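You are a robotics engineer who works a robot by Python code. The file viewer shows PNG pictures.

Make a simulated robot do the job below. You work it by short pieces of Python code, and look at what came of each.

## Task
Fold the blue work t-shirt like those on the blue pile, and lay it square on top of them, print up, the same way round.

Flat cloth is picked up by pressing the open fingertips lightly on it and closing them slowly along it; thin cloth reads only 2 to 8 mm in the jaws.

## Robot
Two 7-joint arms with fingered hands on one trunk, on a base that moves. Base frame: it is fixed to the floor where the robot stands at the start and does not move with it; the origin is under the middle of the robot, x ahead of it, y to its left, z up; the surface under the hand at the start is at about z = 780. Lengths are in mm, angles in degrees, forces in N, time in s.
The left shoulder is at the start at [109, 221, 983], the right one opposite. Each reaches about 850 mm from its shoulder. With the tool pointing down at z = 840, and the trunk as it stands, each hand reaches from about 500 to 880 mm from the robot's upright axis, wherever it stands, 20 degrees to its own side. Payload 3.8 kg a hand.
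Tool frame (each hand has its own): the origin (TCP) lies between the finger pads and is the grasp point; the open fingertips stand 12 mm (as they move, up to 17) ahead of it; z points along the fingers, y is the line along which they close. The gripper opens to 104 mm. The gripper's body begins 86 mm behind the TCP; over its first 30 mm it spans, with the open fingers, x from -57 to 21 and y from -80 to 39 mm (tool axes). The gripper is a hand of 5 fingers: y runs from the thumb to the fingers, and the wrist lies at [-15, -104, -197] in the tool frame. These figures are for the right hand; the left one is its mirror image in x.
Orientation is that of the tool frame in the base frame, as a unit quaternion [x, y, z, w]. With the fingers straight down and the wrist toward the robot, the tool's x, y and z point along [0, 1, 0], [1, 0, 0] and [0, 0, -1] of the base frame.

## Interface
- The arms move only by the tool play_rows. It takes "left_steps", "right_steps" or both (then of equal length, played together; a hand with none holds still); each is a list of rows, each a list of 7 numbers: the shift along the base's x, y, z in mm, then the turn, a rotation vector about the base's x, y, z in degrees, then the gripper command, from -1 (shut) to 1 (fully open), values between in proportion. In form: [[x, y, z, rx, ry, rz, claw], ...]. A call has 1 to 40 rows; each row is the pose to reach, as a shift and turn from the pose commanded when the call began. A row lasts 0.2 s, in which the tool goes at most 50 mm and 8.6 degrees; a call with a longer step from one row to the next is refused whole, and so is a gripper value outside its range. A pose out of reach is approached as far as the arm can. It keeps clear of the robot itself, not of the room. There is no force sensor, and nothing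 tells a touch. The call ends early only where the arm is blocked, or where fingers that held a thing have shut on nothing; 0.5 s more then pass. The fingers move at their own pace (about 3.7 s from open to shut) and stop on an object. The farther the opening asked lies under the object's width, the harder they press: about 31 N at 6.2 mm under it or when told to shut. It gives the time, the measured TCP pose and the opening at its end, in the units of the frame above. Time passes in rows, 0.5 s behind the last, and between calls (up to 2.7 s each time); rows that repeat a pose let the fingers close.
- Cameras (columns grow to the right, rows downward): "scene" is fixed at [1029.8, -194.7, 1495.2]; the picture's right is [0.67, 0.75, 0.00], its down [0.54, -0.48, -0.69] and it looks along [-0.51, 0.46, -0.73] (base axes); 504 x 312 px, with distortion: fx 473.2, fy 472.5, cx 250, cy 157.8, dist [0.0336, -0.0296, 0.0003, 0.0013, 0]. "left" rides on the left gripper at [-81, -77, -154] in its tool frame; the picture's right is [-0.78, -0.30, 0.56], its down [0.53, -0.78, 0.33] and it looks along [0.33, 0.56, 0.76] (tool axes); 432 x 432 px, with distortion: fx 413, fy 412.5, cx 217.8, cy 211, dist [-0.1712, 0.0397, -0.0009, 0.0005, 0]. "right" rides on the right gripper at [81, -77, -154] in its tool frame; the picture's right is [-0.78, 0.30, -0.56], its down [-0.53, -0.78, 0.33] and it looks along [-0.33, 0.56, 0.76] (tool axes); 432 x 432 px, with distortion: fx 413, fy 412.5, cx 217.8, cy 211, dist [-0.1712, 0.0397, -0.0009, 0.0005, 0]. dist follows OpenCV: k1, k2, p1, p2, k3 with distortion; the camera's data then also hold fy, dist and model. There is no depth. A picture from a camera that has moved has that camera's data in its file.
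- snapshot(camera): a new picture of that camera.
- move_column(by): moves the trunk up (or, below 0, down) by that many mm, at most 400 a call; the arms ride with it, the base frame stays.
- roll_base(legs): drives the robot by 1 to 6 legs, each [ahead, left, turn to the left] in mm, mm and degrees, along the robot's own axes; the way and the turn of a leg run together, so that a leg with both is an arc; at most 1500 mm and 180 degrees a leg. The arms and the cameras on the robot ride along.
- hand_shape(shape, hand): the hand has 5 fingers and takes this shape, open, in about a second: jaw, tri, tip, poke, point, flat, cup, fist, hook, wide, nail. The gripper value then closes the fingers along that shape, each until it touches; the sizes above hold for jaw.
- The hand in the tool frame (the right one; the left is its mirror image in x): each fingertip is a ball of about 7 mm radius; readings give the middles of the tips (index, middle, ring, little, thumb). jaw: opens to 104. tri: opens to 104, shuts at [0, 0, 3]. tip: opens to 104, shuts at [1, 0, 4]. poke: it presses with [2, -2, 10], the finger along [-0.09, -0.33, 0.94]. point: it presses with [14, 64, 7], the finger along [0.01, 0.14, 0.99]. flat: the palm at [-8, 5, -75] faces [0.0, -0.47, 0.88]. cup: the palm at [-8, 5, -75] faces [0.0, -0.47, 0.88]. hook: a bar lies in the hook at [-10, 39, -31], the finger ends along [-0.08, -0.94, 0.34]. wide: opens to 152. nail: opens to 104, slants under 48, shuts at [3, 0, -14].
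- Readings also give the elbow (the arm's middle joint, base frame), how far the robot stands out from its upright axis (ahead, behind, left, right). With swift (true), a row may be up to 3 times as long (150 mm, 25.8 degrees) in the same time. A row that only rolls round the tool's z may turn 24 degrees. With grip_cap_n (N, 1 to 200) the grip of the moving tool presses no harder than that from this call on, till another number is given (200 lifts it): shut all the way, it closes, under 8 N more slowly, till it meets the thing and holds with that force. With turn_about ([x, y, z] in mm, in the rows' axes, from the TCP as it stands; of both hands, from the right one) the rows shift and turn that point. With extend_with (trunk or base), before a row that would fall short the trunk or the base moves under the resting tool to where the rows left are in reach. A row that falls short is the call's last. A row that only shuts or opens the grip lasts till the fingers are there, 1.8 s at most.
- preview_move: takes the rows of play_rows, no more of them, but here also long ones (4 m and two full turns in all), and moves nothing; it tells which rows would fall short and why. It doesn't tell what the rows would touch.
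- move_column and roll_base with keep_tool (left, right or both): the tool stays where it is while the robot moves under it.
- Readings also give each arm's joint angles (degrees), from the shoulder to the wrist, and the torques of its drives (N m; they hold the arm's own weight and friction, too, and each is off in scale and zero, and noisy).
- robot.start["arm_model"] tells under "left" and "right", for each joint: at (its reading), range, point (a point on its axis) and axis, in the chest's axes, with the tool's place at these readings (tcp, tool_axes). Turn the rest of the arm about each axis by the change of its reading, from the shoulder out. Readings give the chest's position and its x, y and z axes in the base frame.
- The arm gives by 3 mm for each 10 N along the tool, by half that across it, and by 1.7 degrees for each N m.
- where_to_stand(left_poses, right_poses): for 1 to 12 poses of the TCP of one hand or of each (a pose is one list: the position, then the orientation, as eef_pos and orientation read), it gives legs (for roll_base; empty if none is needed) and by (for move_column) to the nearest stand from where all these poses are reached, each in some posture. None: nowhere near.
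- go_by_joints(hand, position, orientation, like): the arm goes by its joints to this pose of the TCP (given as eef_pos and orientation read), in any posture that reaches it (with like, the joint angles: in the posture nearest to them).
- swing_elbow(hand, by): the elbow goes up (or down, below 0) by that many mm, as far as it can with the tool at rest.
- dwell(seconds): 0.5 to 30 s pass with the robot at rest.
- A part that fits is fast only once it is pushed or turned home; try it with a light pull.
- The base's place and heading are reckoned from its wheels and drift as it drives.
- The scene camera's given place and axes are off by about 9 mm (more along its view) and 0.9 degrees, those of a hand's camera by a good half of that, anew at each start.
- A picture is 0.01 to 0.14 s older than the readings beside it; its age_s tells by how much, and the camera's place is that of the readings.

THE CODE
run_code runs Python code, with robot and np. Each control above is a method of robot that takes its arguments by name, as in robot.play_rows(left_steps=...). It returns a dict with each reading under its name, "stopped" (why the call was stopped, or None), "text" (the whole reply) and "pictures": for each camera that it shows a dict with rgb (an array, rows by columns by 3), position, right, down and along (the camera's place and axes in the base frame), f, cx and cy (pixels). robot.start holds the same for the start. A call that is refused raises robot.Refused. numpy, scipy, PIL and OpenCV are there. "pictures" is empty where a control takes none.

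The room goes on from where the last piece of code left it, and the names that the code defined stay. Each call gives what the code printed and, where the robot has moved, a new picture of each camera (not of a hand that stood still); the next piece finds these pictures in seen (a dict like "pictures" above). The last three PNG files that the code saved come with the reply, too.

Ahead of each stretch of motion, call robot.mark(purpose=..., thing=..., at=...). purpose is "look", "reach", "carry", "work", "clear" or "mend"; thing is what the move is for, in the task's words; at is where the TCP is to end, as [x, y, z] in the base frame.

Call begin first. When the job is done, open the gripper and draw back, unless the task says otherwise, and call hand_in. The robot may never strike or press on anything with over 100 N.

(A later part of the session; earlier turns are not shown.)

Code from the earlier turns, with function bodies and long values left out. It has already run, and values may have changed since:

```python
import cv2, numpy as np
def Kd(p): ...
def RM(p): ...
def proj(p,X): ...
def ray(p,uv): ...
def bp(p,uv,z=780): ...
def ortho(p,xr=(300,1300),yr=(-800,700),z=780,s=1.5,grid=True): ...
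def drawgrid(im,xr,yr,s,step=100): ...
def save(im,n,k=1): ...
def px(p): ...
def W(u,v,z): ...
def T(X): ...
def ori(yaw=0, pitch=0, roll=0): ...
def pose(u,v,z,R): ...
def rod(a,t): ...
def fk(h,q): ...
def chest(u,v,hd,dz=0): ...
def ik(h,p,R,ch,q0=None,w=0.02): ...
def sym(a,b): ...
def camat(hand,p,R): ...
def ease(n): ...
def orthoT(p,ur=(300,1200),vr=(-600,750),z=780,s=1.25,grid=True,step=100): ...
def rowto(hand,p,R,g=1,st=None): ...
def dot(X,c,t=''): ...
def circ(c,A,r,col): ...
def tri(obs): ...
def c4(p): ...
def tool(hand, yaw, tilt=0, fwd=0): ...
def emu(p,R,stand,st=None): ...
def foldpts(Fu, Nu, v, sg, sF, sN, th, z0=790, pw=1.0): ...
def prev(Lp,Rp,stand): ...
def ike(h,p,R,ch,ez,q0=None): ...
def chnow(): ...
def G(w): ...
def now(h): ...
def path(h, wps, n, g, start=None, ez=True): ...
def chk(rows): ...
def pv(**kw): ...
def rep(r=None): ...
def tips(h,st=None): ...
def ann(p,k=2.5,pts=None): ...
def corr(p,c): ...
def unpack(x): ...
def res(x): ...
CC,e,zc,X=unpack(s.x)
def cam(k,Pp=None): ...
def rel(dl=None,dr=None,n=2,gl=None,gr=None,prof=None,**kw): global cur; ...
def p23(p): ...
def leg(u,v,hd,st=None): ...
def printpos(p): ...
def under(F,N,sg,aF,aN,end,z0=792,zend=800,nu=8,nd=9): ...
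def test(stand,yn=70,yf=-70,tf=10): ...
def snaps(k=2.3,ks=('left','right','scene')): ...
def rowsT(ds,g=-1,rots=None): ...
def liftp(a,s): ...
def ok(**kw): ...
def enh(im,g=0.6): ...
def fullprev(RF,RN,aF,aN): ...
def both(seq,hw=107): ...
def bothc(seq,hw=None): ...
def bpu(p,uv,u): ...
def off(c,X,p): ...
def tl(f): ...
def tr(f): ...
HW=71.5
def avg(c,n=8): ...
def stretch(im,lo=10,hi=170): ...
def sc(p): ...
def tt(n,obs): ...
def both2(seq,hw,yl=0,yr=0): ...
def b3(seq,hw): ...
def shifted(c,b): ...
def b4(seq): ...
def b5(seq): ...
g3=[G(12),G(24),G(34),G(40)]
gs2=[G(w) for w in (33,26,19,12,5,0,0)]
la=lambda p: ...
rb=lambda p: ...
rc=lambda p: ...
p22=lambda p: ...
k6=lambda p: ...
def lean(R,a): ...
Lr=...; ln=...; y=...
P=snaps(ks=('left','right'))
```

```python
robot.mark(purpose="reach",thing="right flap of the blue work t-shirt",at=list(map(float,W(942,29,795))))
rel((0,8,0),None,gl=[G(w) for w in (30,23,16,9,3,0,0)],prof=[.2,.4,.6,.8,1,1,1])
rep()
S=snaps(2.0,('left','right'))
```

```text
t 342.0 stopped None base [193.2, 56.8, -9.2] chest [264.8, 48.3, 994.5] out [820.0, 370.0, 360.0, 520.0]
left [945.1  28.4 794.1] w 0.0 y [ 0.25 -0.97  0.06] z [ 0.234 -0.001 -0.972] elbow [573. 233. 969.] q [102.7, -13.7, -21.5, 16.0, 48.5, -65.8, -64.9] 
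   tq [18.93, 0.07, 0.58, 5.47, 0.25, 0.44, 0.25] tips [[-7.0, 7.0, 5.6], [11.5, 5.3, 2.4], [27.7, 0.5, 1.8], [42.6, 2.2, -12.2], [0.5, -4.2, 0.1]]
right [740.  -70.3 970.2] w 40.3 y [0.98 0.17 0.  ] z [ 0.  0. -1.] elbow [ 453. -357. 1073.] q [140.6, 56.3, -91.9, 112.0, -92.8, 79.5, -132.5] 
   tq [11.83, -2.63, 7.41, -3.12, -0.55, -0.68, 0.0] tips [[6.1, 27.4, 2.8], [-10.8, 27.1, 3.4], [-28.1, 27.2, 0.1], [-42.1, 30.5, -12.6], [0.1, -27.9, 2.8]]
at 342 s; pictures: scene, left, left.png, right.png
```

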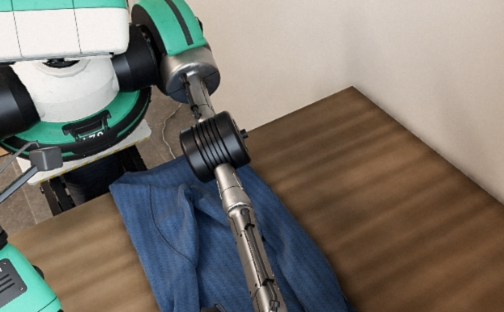

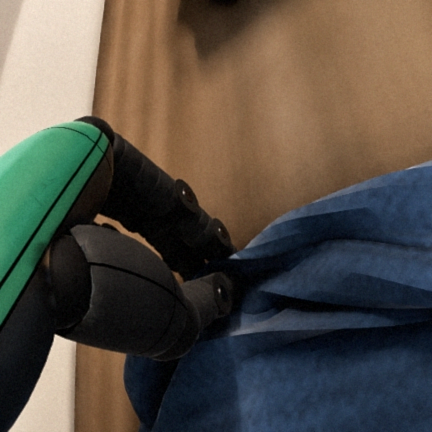

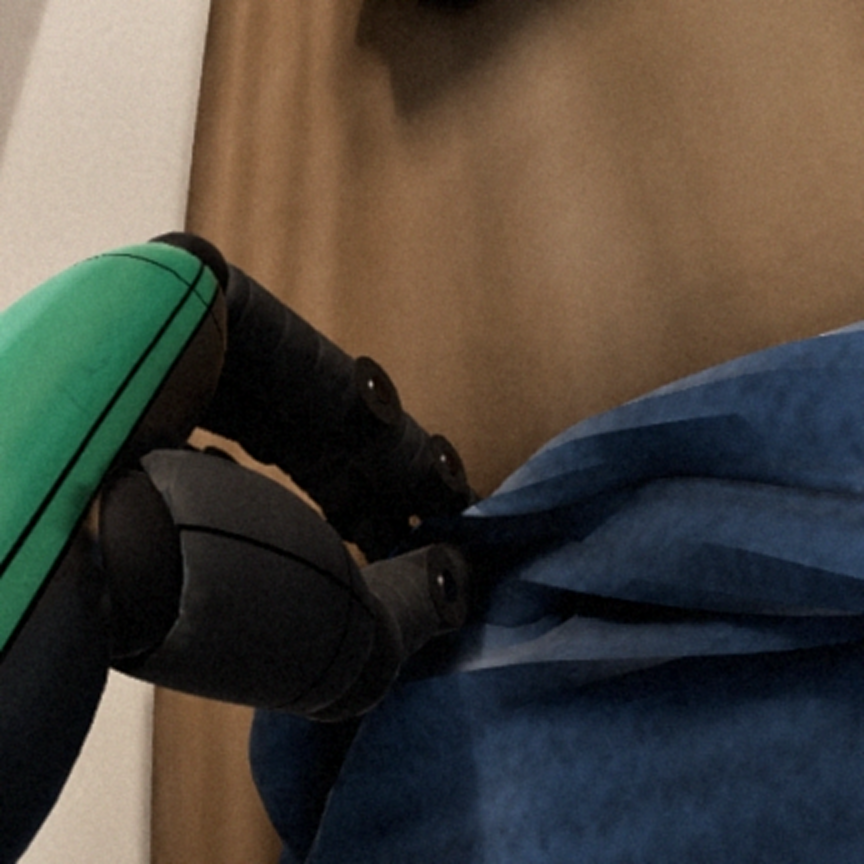

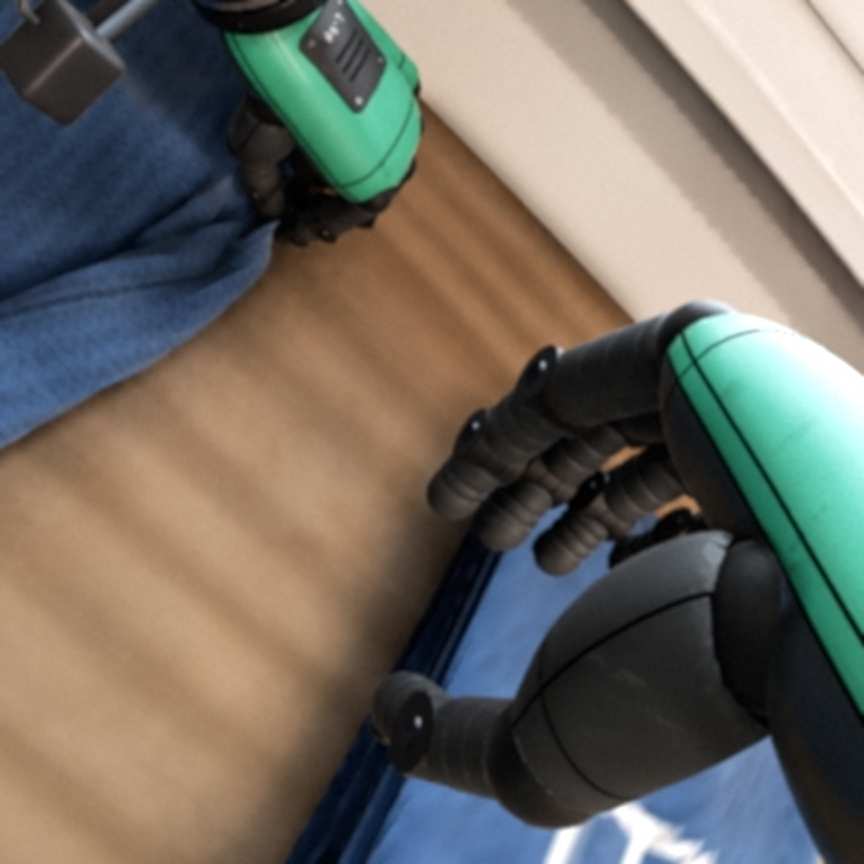

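```python
robot.mark(purpose="work",thing="right flap of the blue work t-shirt",at=list(map(float,W(945,118,812))))
R0=now('left')[1]
rows=path('left',[(W(944,36,825),R0),(W(943,65,848),R0)],4,-1)
if ok(left_steps=rows):
    cur=robot.play_rows(left_steps=rows);rep()
S=snaps(2.0,('left','right'))
```

```text
every row is in reach [(20.0, 0.0)]
t 343.6 stopped None base [193.2, 56.8, -9.2] chest [265.1, 48.1, 994.0] out [820.0, 370.0, 360.0, 520.0]
left [943.3  65.2 847.5] w 0.0 y [ 0.25 -0.97  0.06] z [ 0.234 -0.001 -0.972] elbow [582. 277. 963.] q [102.7, -3.4, -37.4, 31.4, 63.9, -72.8, -57.1] 
   tq [21.16, -0.51, 2.69, 4.21, 0.29, 0.7, 0.16] tips [[-8.1, 5.7, 5.1], [6.7, 6.0, 3.6], [27.7, 0.5, 1.8], [42.6, 2.2, -12.2], [-1.5, -4.2, 0.8]]
right [740.  -70.6 970.1] w 40.3 y [0.98 0.17 0.  ] z [-0.     0.003 -1.   ] elbow [ 453. -358. 1072.] q [140.7, 56.3, -91.9, 112.0, -92.8, 79.5, -132.5] 
   tq [11.67, -3.17, 7.78, -2.89, -0.53, -0.65, 0.05] tips [[6.1, 27.4, 2.8], [-10.8, 27.1, 3.4], [-28.1, 27.2, 0.1], [-42.1, 30.5, -12.6], [0.1, -27.9, 2.8]]
at 344 s; pictures: scene, left, left.png, right.png
```

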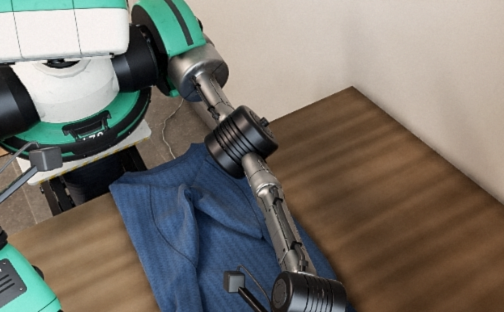

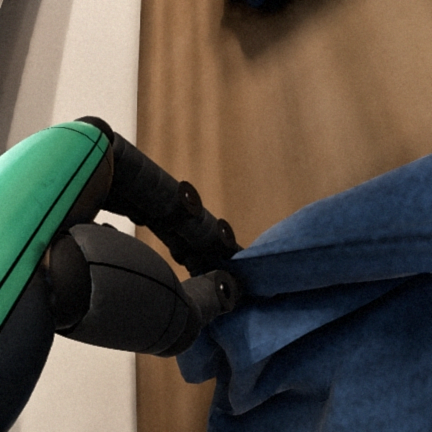

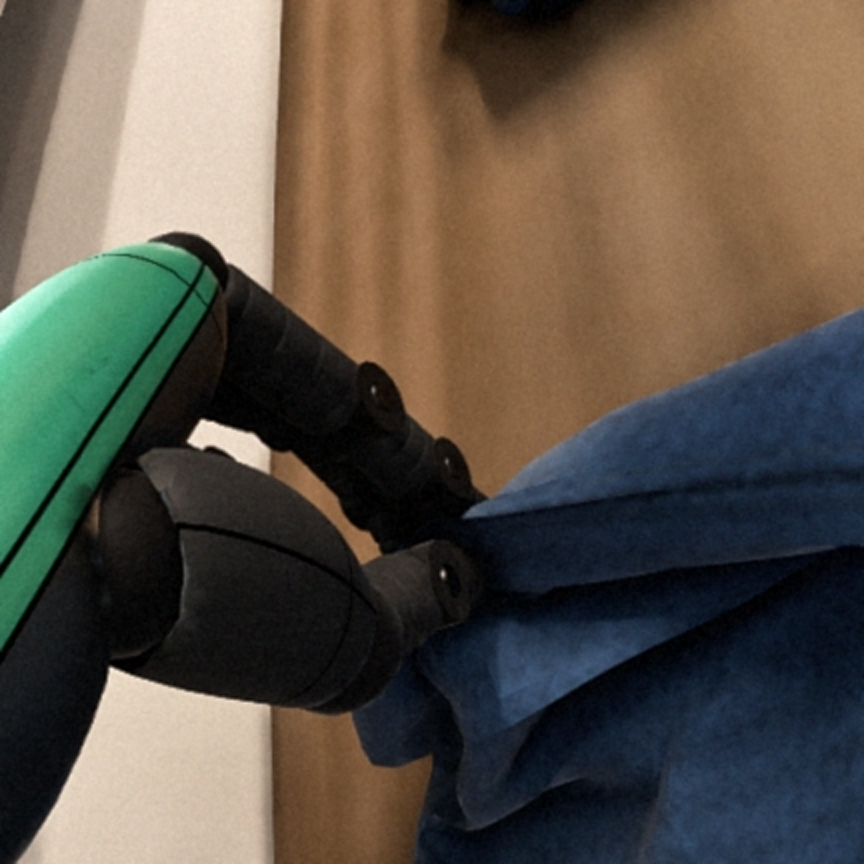

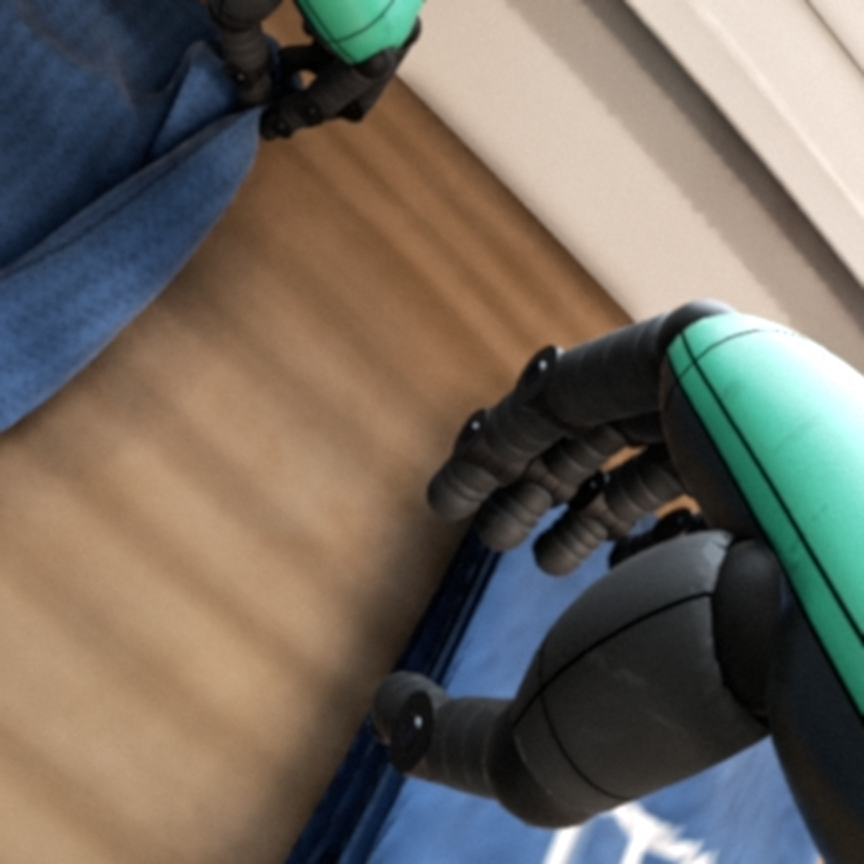

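```python
rows=path('left',[(W(944,100,842),R0),(W(945,128,816),R0)],4,-1)
if ok(left_steps=rows):
    cur=robot.play_rows(left_steps=rows);rep()
S=snaps(2.0,('left','right'))
a=orthoT(cam('right',S),(600,1130),(-150,300),784,0.7,step=50)
b=orthoT(cam('left',S),(600,1130),(-150,300),784,0.7,step=50)
save(np.hstack([a,b]),'o.png')
```

```text
every row is in reach [(21.0, 0.0)]
t 345.0 stopped None base [193.2, 56.8, -9.2] chest [265.0, 48.3, 994.1] out [820.0, 370.0, 360.0, 520.0]
left [944.5 128.2 816.1] w 0.0 y [ 0.25 -0.97  0.06] z [ 0.234 -0.001 -0.972] elbow [578. 322. 925.] q [95.2, 5.4, -35.4, 41.6, 64.6, -75.2, -59.5] 
   tq [20.83, -0.21, 2.94, 4.22, 0.4, 0.69, 0.16] tips [[-8.1, 5.7, 5.1], [6.7, 6.0, 3.6], [27.7, 0.5, 1.8], [42.6, 2.2, -12.2], [-1.5, -4.2, 0.8]]
right [739.9 -70.5 970.3] w 40.3 y [0.98 0.17 0.  ] z [ 0.  0. -1.] elbow [ 453. -358. 1072.] q [140.7, 56.3, -91.9, 112.0, -92.8, 79.5, -132.5] 
   tq [11.24, -2.95, 7.27, -3.29, -0.58, -0.7, 0.03] tips [[6.1, 27.4, 2.8], [-10.8, 27.1, 3.4], [-28.1, 27.2, 0.1], [-42.1, 30.5, -12.6], [0.1, -27.9, 2.8]]
at 345 s; pictures: scene, left, left.png, right.png, o.png
```

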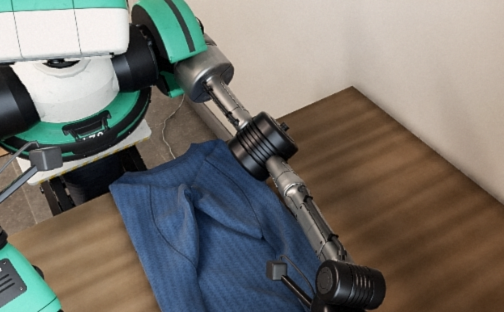

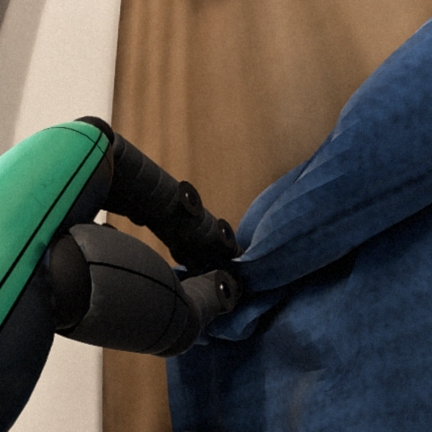

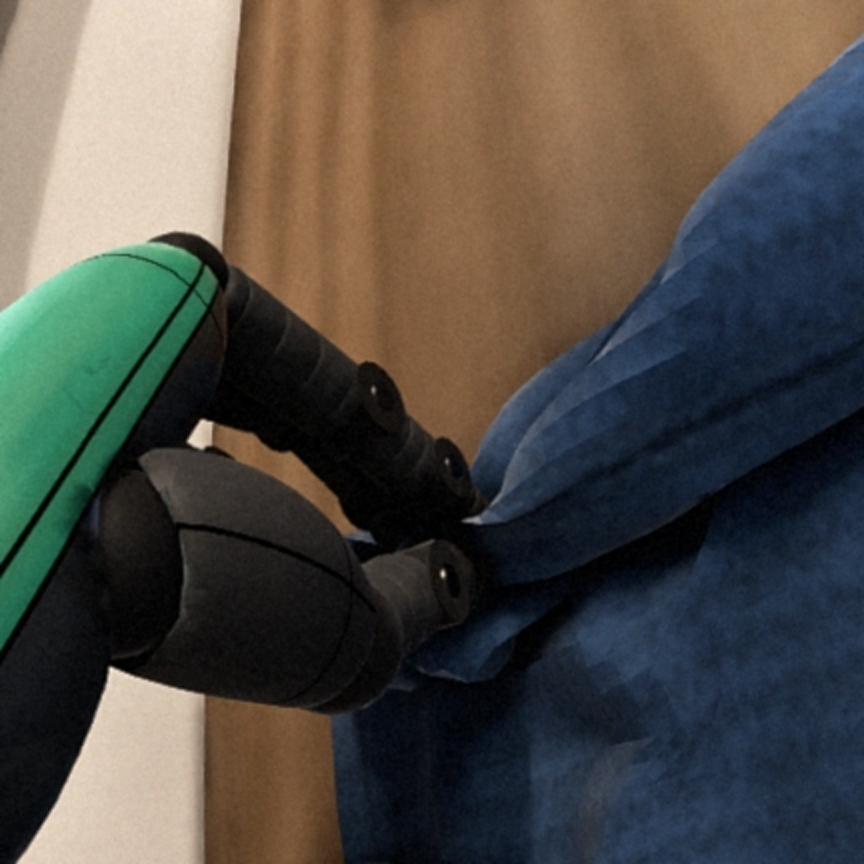

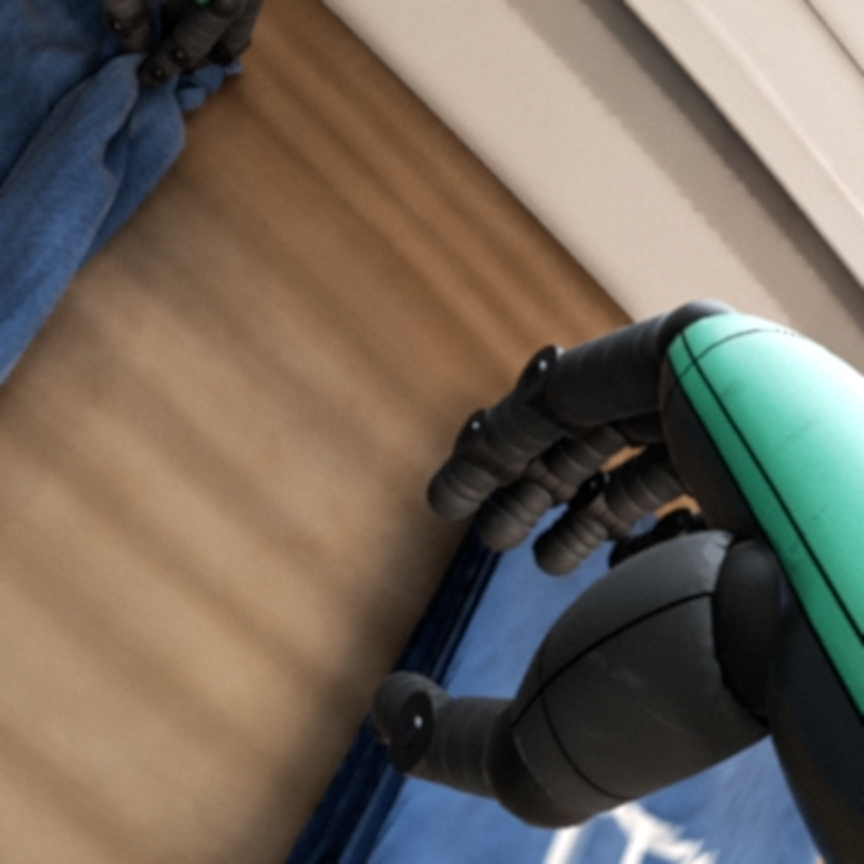

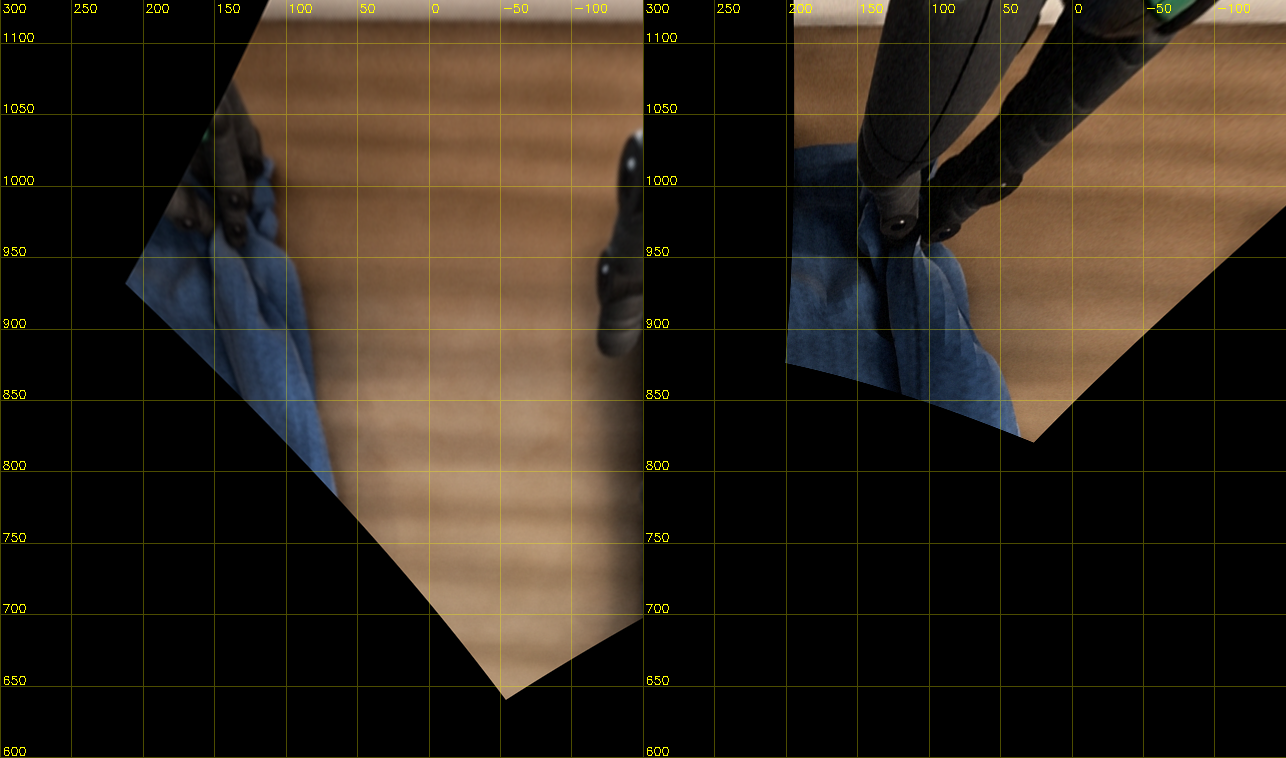

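```python
p0=now('left')[0]
rows=rowsT([(2,-4,-7),(2,-6,-9),(2,-6,-9),(2,-6,-8),(1,-6,-3)],g=[-1,G(12),G(24),G(34),G(40)])
if ok(left_steps=rows):
    cur=robot.play_rows(left_steps=rows);rep()
robot.mark(purpose="clear",thing="blue work t-shirt",at=list(map(float,W(760,330,1060))))
rows=path('left',[(W(935,125,870),R0),(W(760,330,1060),tool('left',-20,0,0))],12,G(45))
print(ok(left_steps=rows))
```

```text
every row is in reach [(8.0, 0.0)]
t 346.9 stopped None base [193.2, 56.8, -9.2] chest [265.1, 48.4, 994.1] out [820.0, 370.0, 360.0, 520.0]
left [945.8 122.6 813.6] w 37.4 y [ 0.25 -0.97  0.06] z [ 0.236 -0.    -0.972] elbow [580. 317. 927.] q [95.5, 4.4, -35.5, 40.2, 64.3, -74.6, -59.8] 
   tq [20.7, -0.56, 2.93, 4.29, 0.47, 0.64, 0.23] tips [[-6.0, 26.9, 4.9], [11.5, 27.1, 3.5], [27.9, 27.3, -0.3], [43.1, 29.0, -12.0], [0.3, -27.7, 3.2]]
right [740.  -70.3 970.2] w 40.3 y [0.98 0.17 0.  ] z [ 0.  0. -1.] elbow [ 453. -358. 1072.] q [140.7, 56.3, -91.9, 112.0, -92.8, 79.5, -132.5] 
   tq [11.46, -2.58, 7.48, -2.75, -0.6, -0.7, 0.06] tips [[6.1, 27.4, 2.8], [-10.8, 27.1, 3.4], [-28.1, 27.2, 0.1], [-42.1, 30.5, -12.6], [0.1, -27.9, 2.8]]
every row is in reach [(40.0, 6.6)]
True
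at 347 s; pictures: scene, left
```

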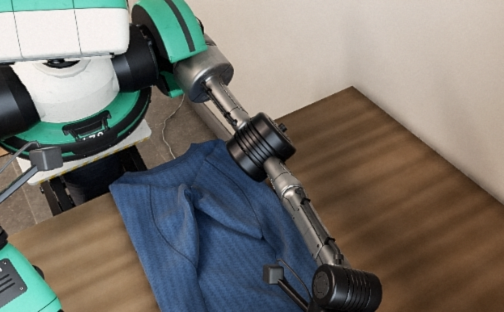

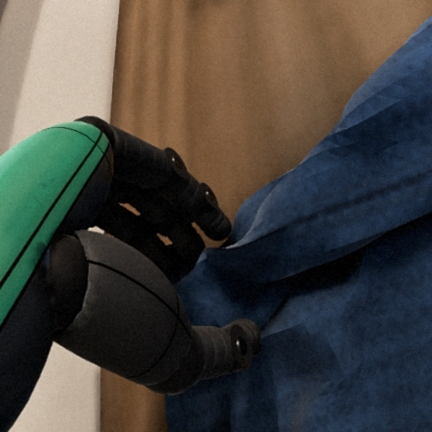

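```python
robot.mark(purpose="clear",thing="blue work t-shirt",at=list(map(float,W(730,320,1040))))
rows=path('left',[(W(938,124,865),R0),(W(730,320,1040),tool('left',-30,0,0))],11,G(45))
if ok(left_steps=rows):
    cur=robot.play_rows(left_steps=rows);rep()
S=snaps(2.0,('left','scene'))
A=avg('left',6);B=avg('scene',6)
a=orthoT(corr(A,CC['left']),(350,1130),(-50,450),788,0.8,step=50)
b=orthoT(corr(B,CC['scene']),(350,1130),(-50,450),788,0.8,step=50)
save(stretch(np.hstack([a,b]),0,200),'o.png')
```

```text
every row is in reach [(45.0, 6.0)]
t 349.6 stopped None base [193.2, 56.8, -9.2] chest [264.5, 48.6, 995.0] out [630.0, 370.0, 520.0, 520.0]
left [ 729.9  319.5 1039.1] w 43.6 y [ 0.86 -0.5   0.01] z [ 0.005 -0.004 -1.   ] elbow [488. 529. 985.] q [104.8, 51.3, -35.9, 100.3, 84.2, -103.3, 13.2] 
   tq [13.73, 0.67, 4.88, -1.15, -0.18, 0.8, 0.2] tips [[-6.0, 30.3, 3.5], [11.1, 31.1, 4.4], [28.1, 31.1, -0.2], [42.9, 32.0, -11.5], [1.1, -29.3, 2.6]]
right [739.9 -70.3 970.1] w 40.3 y [0.98 0.17 0.  ] z [ 0.  0. -1.] elbow [ 453. -358. 1073.] q [140.5, 56.4, -92.0, 112.0, -92.9, 79.4, -132.5] 
   tq [12.18, -3.29, 7.37, -2.69, -0.63, -0.63, 0.09] tips [[6.1, 27.4, 2.8], [-10.8, 27.1, 3.4], [-28.1, 27.2, 0.1], [-42.1, 30.5, -12.6], [0.1, -27.9, 2.8]]
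at 350 s; pictures: scene, left, left.png, scene.png, o.png
```

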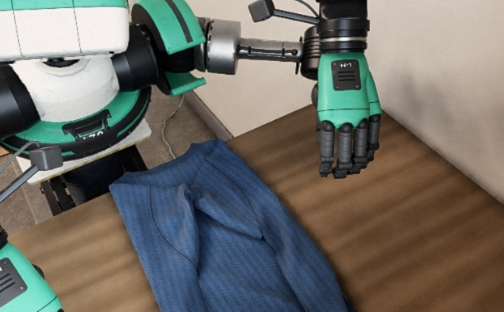

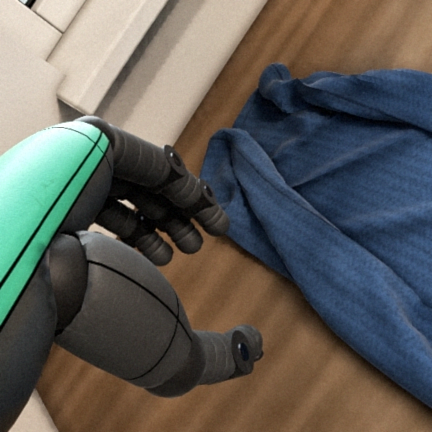

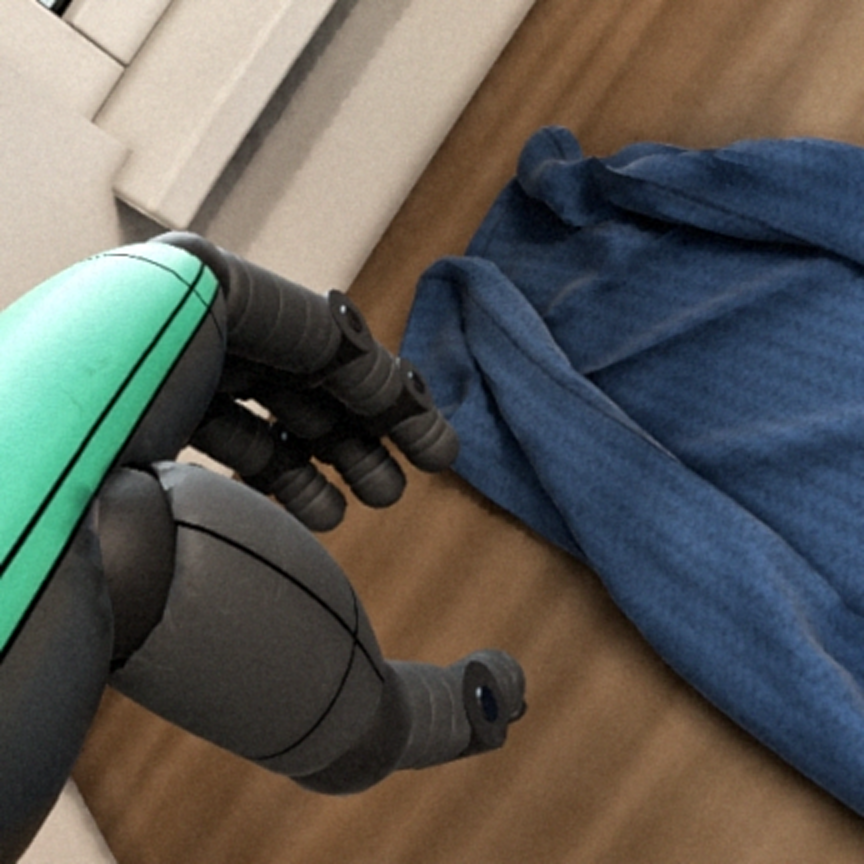

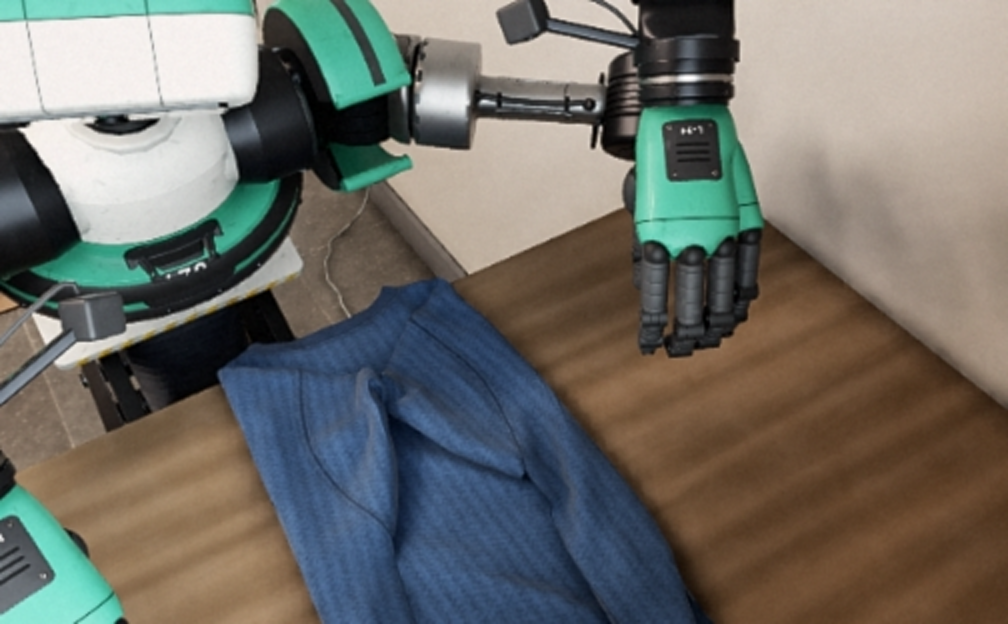

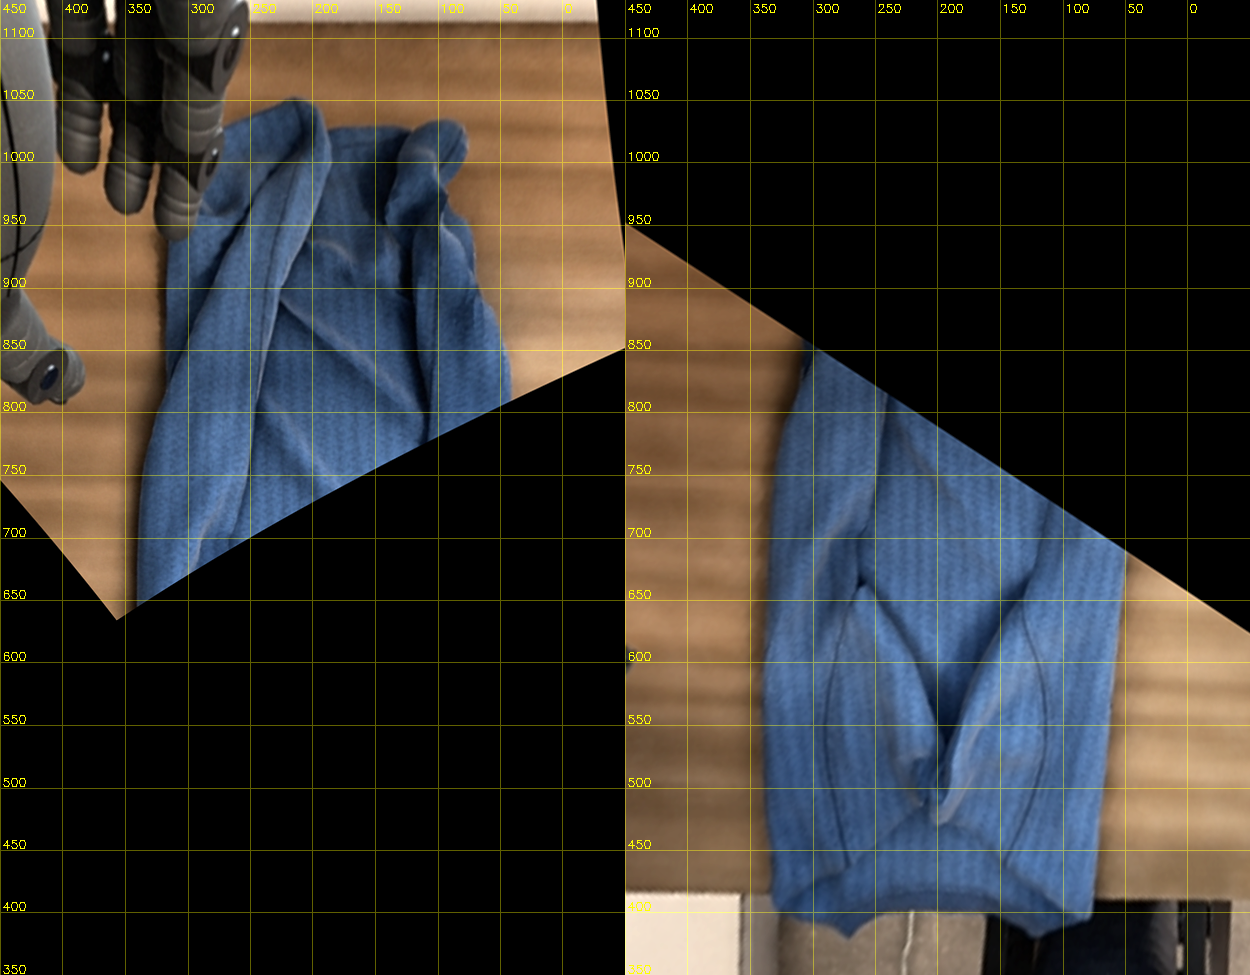

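```python
A=avg('left',16);A1=corr(A,CC['left'])
im=stretch(A['f32'][40:260,180:432],5,140)
save(im,'z.png',5)
print(T(A1['position']))
```

```text
[ 621.75019195  292.16121447 1191.21126466]
at 350 s; pictures: z.png
```

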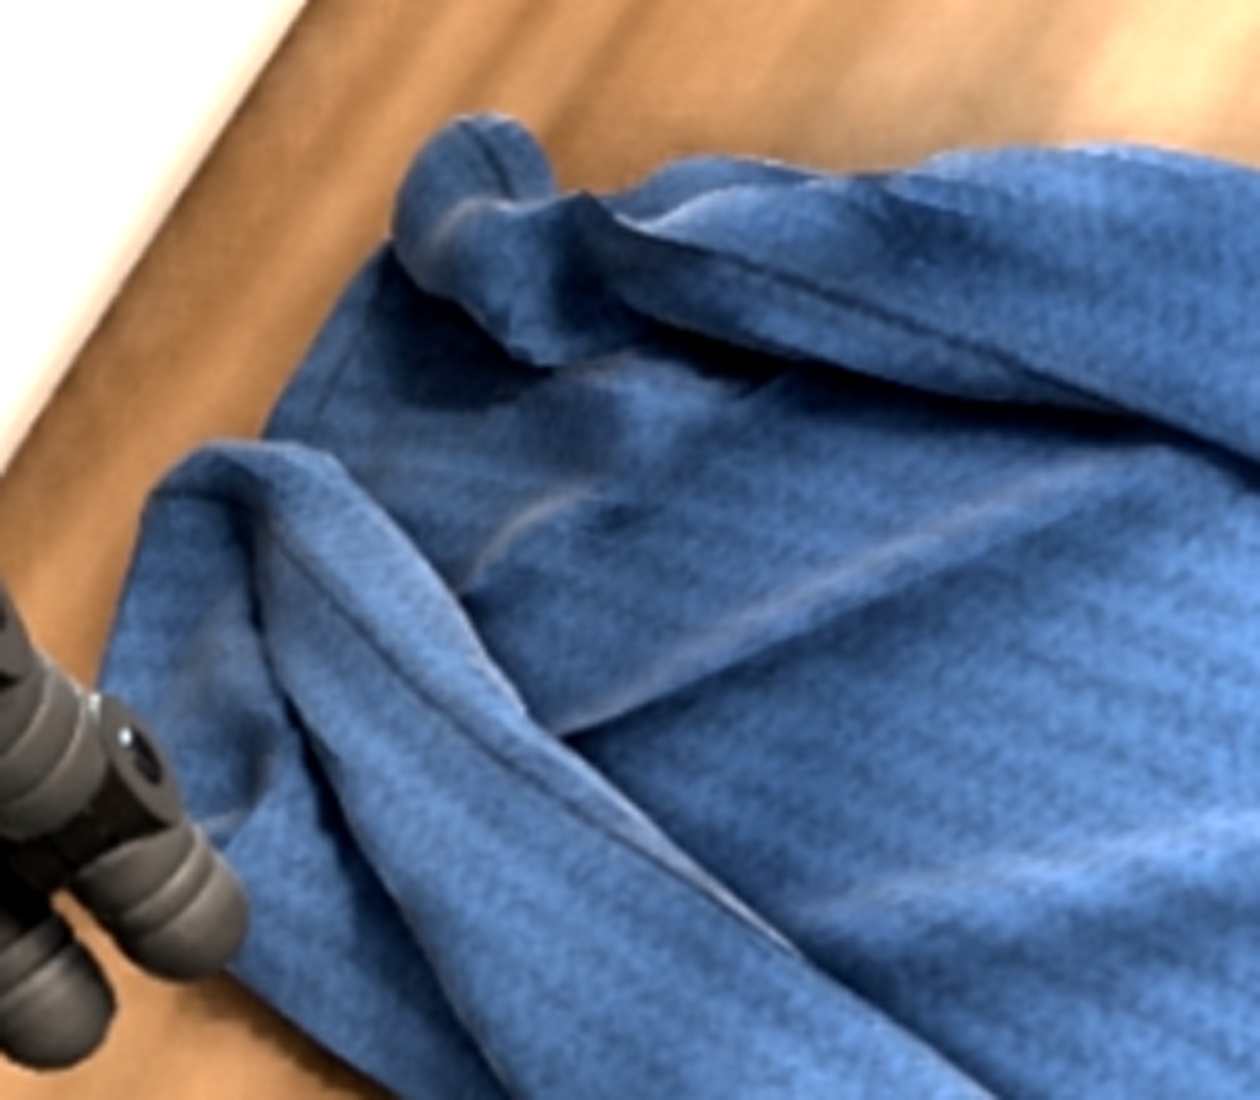

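```python
for st in [(-60,105,0),(-90,105,0),(-120,105,0)]:
    seq=[(415,315,98,900,5,5,5),(415,315,98,793,5,5,5),(430,315,98,793,5,5,5),(430,312,95,950,5,5,5),(430,310,93,1090,5,5,5)]
    Lp,Rp=b5(seq)
    print(st,prev(Lp,Rp,st))
for st in [(60,105,0),(100,105,0),(130,105,0)]:
  for f in (0,-15,-25):
    seq=[(640,306,89,1080,0,5,5),(760,304,87,960,f/2,5,5),(870,304,87,820,f,5,5),(910,304,87,830,f,5,5)]
    Lp,Rp=b5(seq)
    print(st,f,prev(Lp,Rp,st))
```

```text
(-60, 105, 0) left hand would fall short: row 2 (row 2: joint 4 at its end (1 is at the shoulder); short by 24.0 mm and 0.0 degrees; another posture of the arm reaches the last pose; with extend_with the robot looks for a place from which the r
(-90, 105, 0) every row is in reach
(-120, 105, 0) every row is in reach
(60, 105, 0) 0 left hand would fall short: row 4 (row 4: the arm is stretched; short by 18.0 mm and 0.0 degrees; the last pose is in reach with the trunk moved by -50.0 mm; with extend_with the robot looks for a place from which the rows are in  | right hand would fall short: row 4 (row 4: the arm is stretched; short by 43.0 mm and 0.0 degrees; no clear posture reaches the last pose from here; it does with the base 100.0 mm ahead and 0.0 to the left; with extend_with the ro
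(60, 105, 0) -15 left hand would fall short: row 3, 4 (row 3: the arm is stretched; short by 45.0 mm and 2.0 degrees; no clear posture reaches the last pose from here; it does with the base 200.0 mm ahead and 0.0 to the left; with extend_with the  | right hand would fall short: row 3, 4 (row 3: the arm is stretched; short by 88.0 mm and 4.0 degrees; no clear posture reaches the last pose from here; it does with the base 200.0 mm ahead and 0.0 to the left; with extend_with the
(60, 105, 0) -25 left hand would fall short: row 3, 4 (row 3: the arm is stretched; short by 92.0 mm and 6.0 degrees; no clear posture reaches the last pose from here; it does with the base 200.0 mm ahead and 0.0 to the left; with extend_with the  | right hand would fall short: row 3, 4 (row 3: the arm is stretched; short by 132.0 mm and 9.0 degrees; no clear posture reaches the last pose from here; it does with the base 200.0 mm ahead and 0.0 to the left; with extend_with th
(100, 105, 0) 0 every row is in reach
(100, 105, 0) -15 left hand would fall short: row 4 (row 4: the arm is stretched; short by 34.0 mm and 0.0 degrees; no clear posture reaches the last pose from here; it does with the base 100.0 mm ahead and 0.0 to the left; it does with the tool tu | right hand would fall short: row 3, 4 (row 3: the arm is stretched; short by 27.0 mm and 1.0 degrees; no clear posture reaches the last pose from here; it does with the base 200.0 mm ahead and 0.0 to the left; it does with the too
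(100, 105, 0) -25 left hand would fall short: row 3, 4 (row 3: the arm is stretched; short by 39.0 mm and 3.0 degrees; no clear posture reaches the last pose from here; it does with the base 200.0 mm ahead and 0.0 to the left; with extend_with the  | right hand would fall short: row 3, 4 (row 3: the arm is stretched; short by 76.0 mm and 5.0 degrees; no clear posture reaches the last pose from here; it does with the base 200.0 mm ahead and 0.0 to the left; with extend_with the
(130, 105, 0) 0 every row is in reach
(130, 105, 0) -15 left hand would fall short: row 4 (row 4: the arm is stretched; short by 4.0 mm and 0.0 degrees; the last pose is in reach with the trunk moved by -50.0 mm; with extend_with the robot looks for a place from which the rows are in r | right hand would fall short: row 4 (row 4: the arm is stretched; short by 31.0 mm and 0.0 degrees; no clear posture reaches the last pose from here; it does with the base 100.0 mm ahead and 0.0 to the left; it does with the tool t
(130, 105, 0) -25 left hand would fall short: row 4 (row 4: the arm is stretched; short by 43.0 mm and 0.0 degrees; no clear posture reaches the last pose from here; it does with the base 100.0 mm ahead and 0.0 to the left; it does with the tool tu | right hand would fall short: row 3, 4 (row 3: the arm is stretched; short by 35.0 mm and 3.0 degrees; no clear posture reaches the last pose from here; it does with the base 200.0 mm ahead and 0.0 to the left; with extend_with the
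at 350 s; pictures: scene
```

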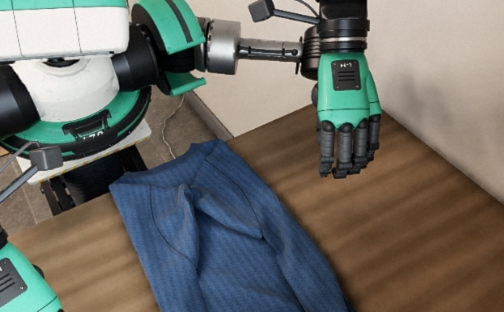

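```python
A_350=A1
robot.mark(purpose="reach",thing="shoulders of the blue work t-shirt",at=list(map(float,W(420,315,795))))
cur=robot.roll_base(legs=[leg(-100,102,0)]);rep()
S=snaps(2.0)
```

```text
t 351.6 stopped None base [-81.0, 122.2, -9.2] chest [-8.5, 108.3, 994.3] out [630.0, 380.0, 520.0, 520.0]
left [ 450.7  335.1 1038. ] w 43.6 y [ 0.86 -0.5   0.  ] z [ 0.  0. -1.] elbow [207. 543. 985.] q [105.1, 51.1, -36.1, 100.0, 84.1, -103.7, 13.1] 
   tq [14.11, 0.84, 5.44, -1.02, -0.16, 0.73, 0.21] tips [[-6.0, 30.3, 3.5], [11.1, 31.1, 4.4], [28.1, 31.1, -0.2], [42.9, 32.0, -11.5], [1.1, -29.3, 2.6]]
right [460.7 -54.8 968.3] w 40.3 y [ 0.98  0.18 -0.  ] z [-0.004  0.001 -1.   ] elbow [ 173. -342. 1073.] q [140.5, 56.4, -92.0, 112.0, -92.9, 79.4, -132.5] 
   tq [12.53, -3.3, 8.17, -2.73, -0.43, -0.56, 0.01] tips [[6.1, 27.4, 2.8], [-10.8, 27.1, 3.4], [-28.1, 27.2, 0.1], [-42.1, 30.5, -12.6], [0.1, -27.9, 2.8]]
at 352 s; pictures: scene, right, left, left.png, right.png, scene.png
```

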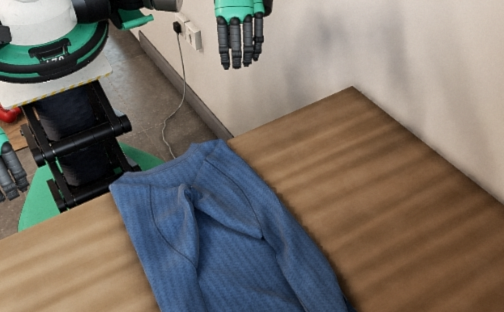

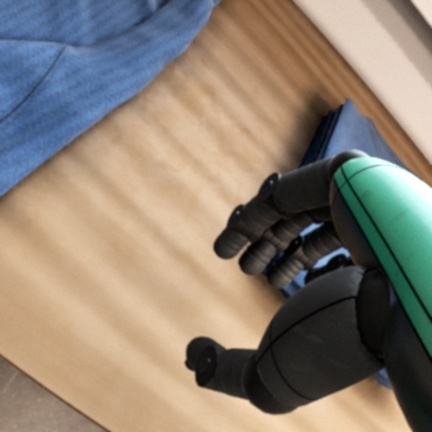

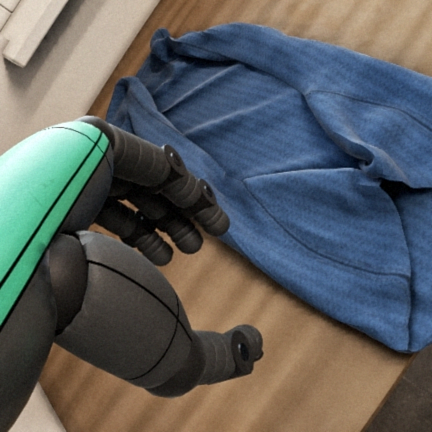

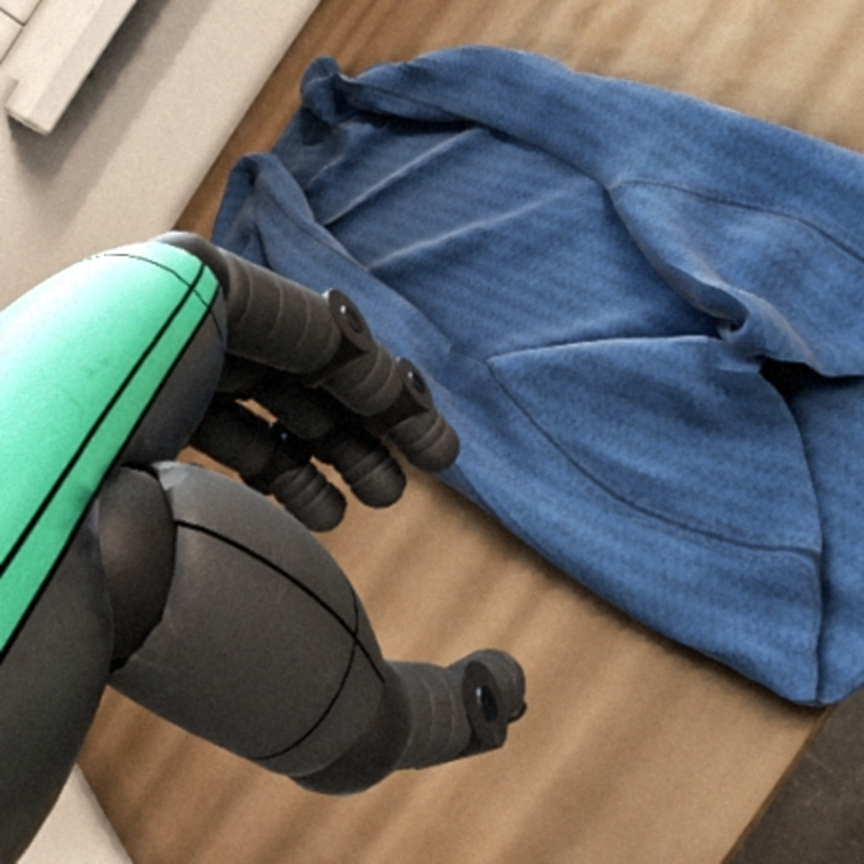

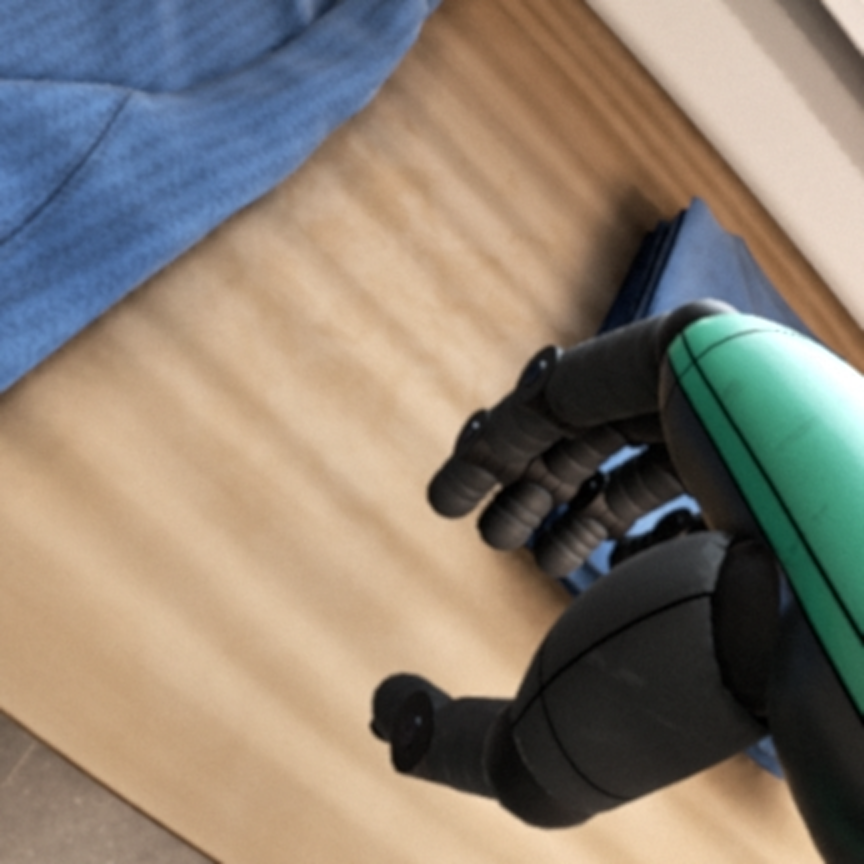

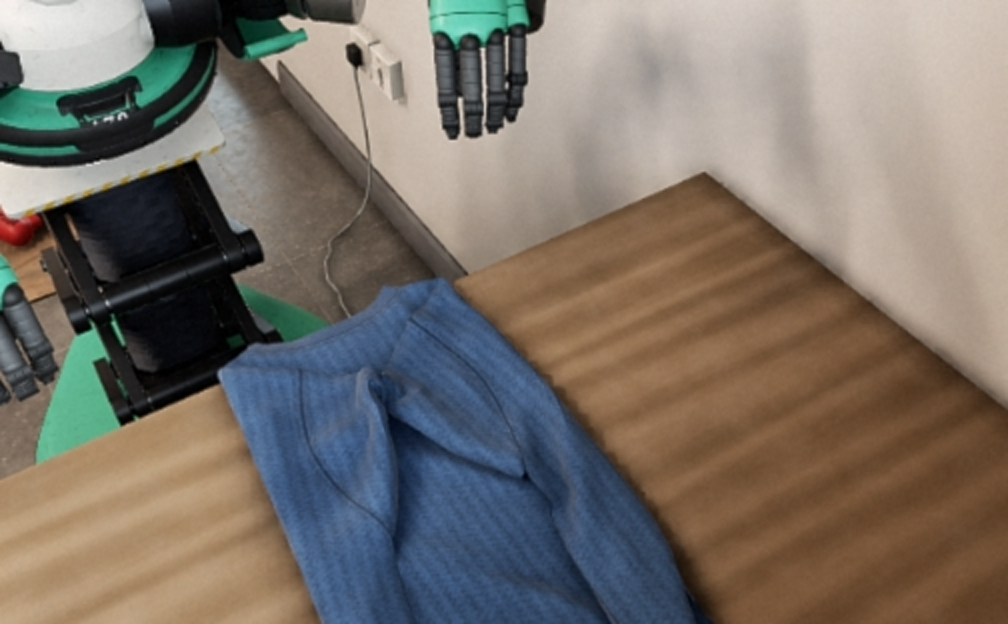

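```python
A2=corr(avg('left',10),CC['left']);B2=corr(avg('scene',10),CC['scene']);C2=corr(avg('right',6),CC['right'])
tt('R lump',[(A_350,(180+485/5,40+115/5)),(A2,(162,28))])
tt('L lump',[(A_350,(180+230/5,40+442/5)),(A2,(126,77))])
tt('L corner',[(A2,(408,352)),(B2,(221.5,139.5))])
tt('L seam top',[(A2,(410,276)),(B2,(205.5,160))])
tt('L armpit',[(A2,(244,180)),(B2,(261.5,237))])
tt('R armpit',[(A2,(305,94)),(C2,(64,46))])
a=orthoT(A2,(350,1130),(-50,450),788,0.8,step=50)
b=orthoT(B2,(350,1130),(-50,450),788,0.8,step=50)
save(stretch(np.hstack([a,b]),0,220),'o.png')
print('edge L',T(bp(A2,[(412,355),(366,430)],780)).round(1),'edge R',T(bp(C2,[(0,355),(108,430)],780)).round(1),'scene',T(bp(B2,[(112,192),(228,140),(20,232)],780)).round(1))
```

```text
R lump [987.9  94.8 819.3] [[-0.1, 0.4], [0.1, -0.4]]
L lump [1007.7  199.7  813.9] [[-0.1, 0.3], [0.1, -0.2]]
L corner [406.8 329.6 788.2] [[-1.4, 1.0], [-0.7, 0.1]]
L seam top [441.6 269.7 789.5] [[-1.7, 1.2], [-0.9, 0.1]]
L armpit [666.2 261.1 795.3] [[1.7, -1.2], [1.4, -0.4]]
R armpit [644.2 139.  809.1] [[1.3, 0.9], [1.4, -1.4]]
edge L [[403.  328.9 780. ]
 [399.3 409.9 780. ]] edge R [[ 404.2   -5.3  780. ]
 [ 404.9 -109.2  780. ]] scene [[408.5  79.2 780. ]
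 [408.9 346.2 780. ]
 [405.5 -96.  780. ]]
at 352 s; pictures: o.png
```

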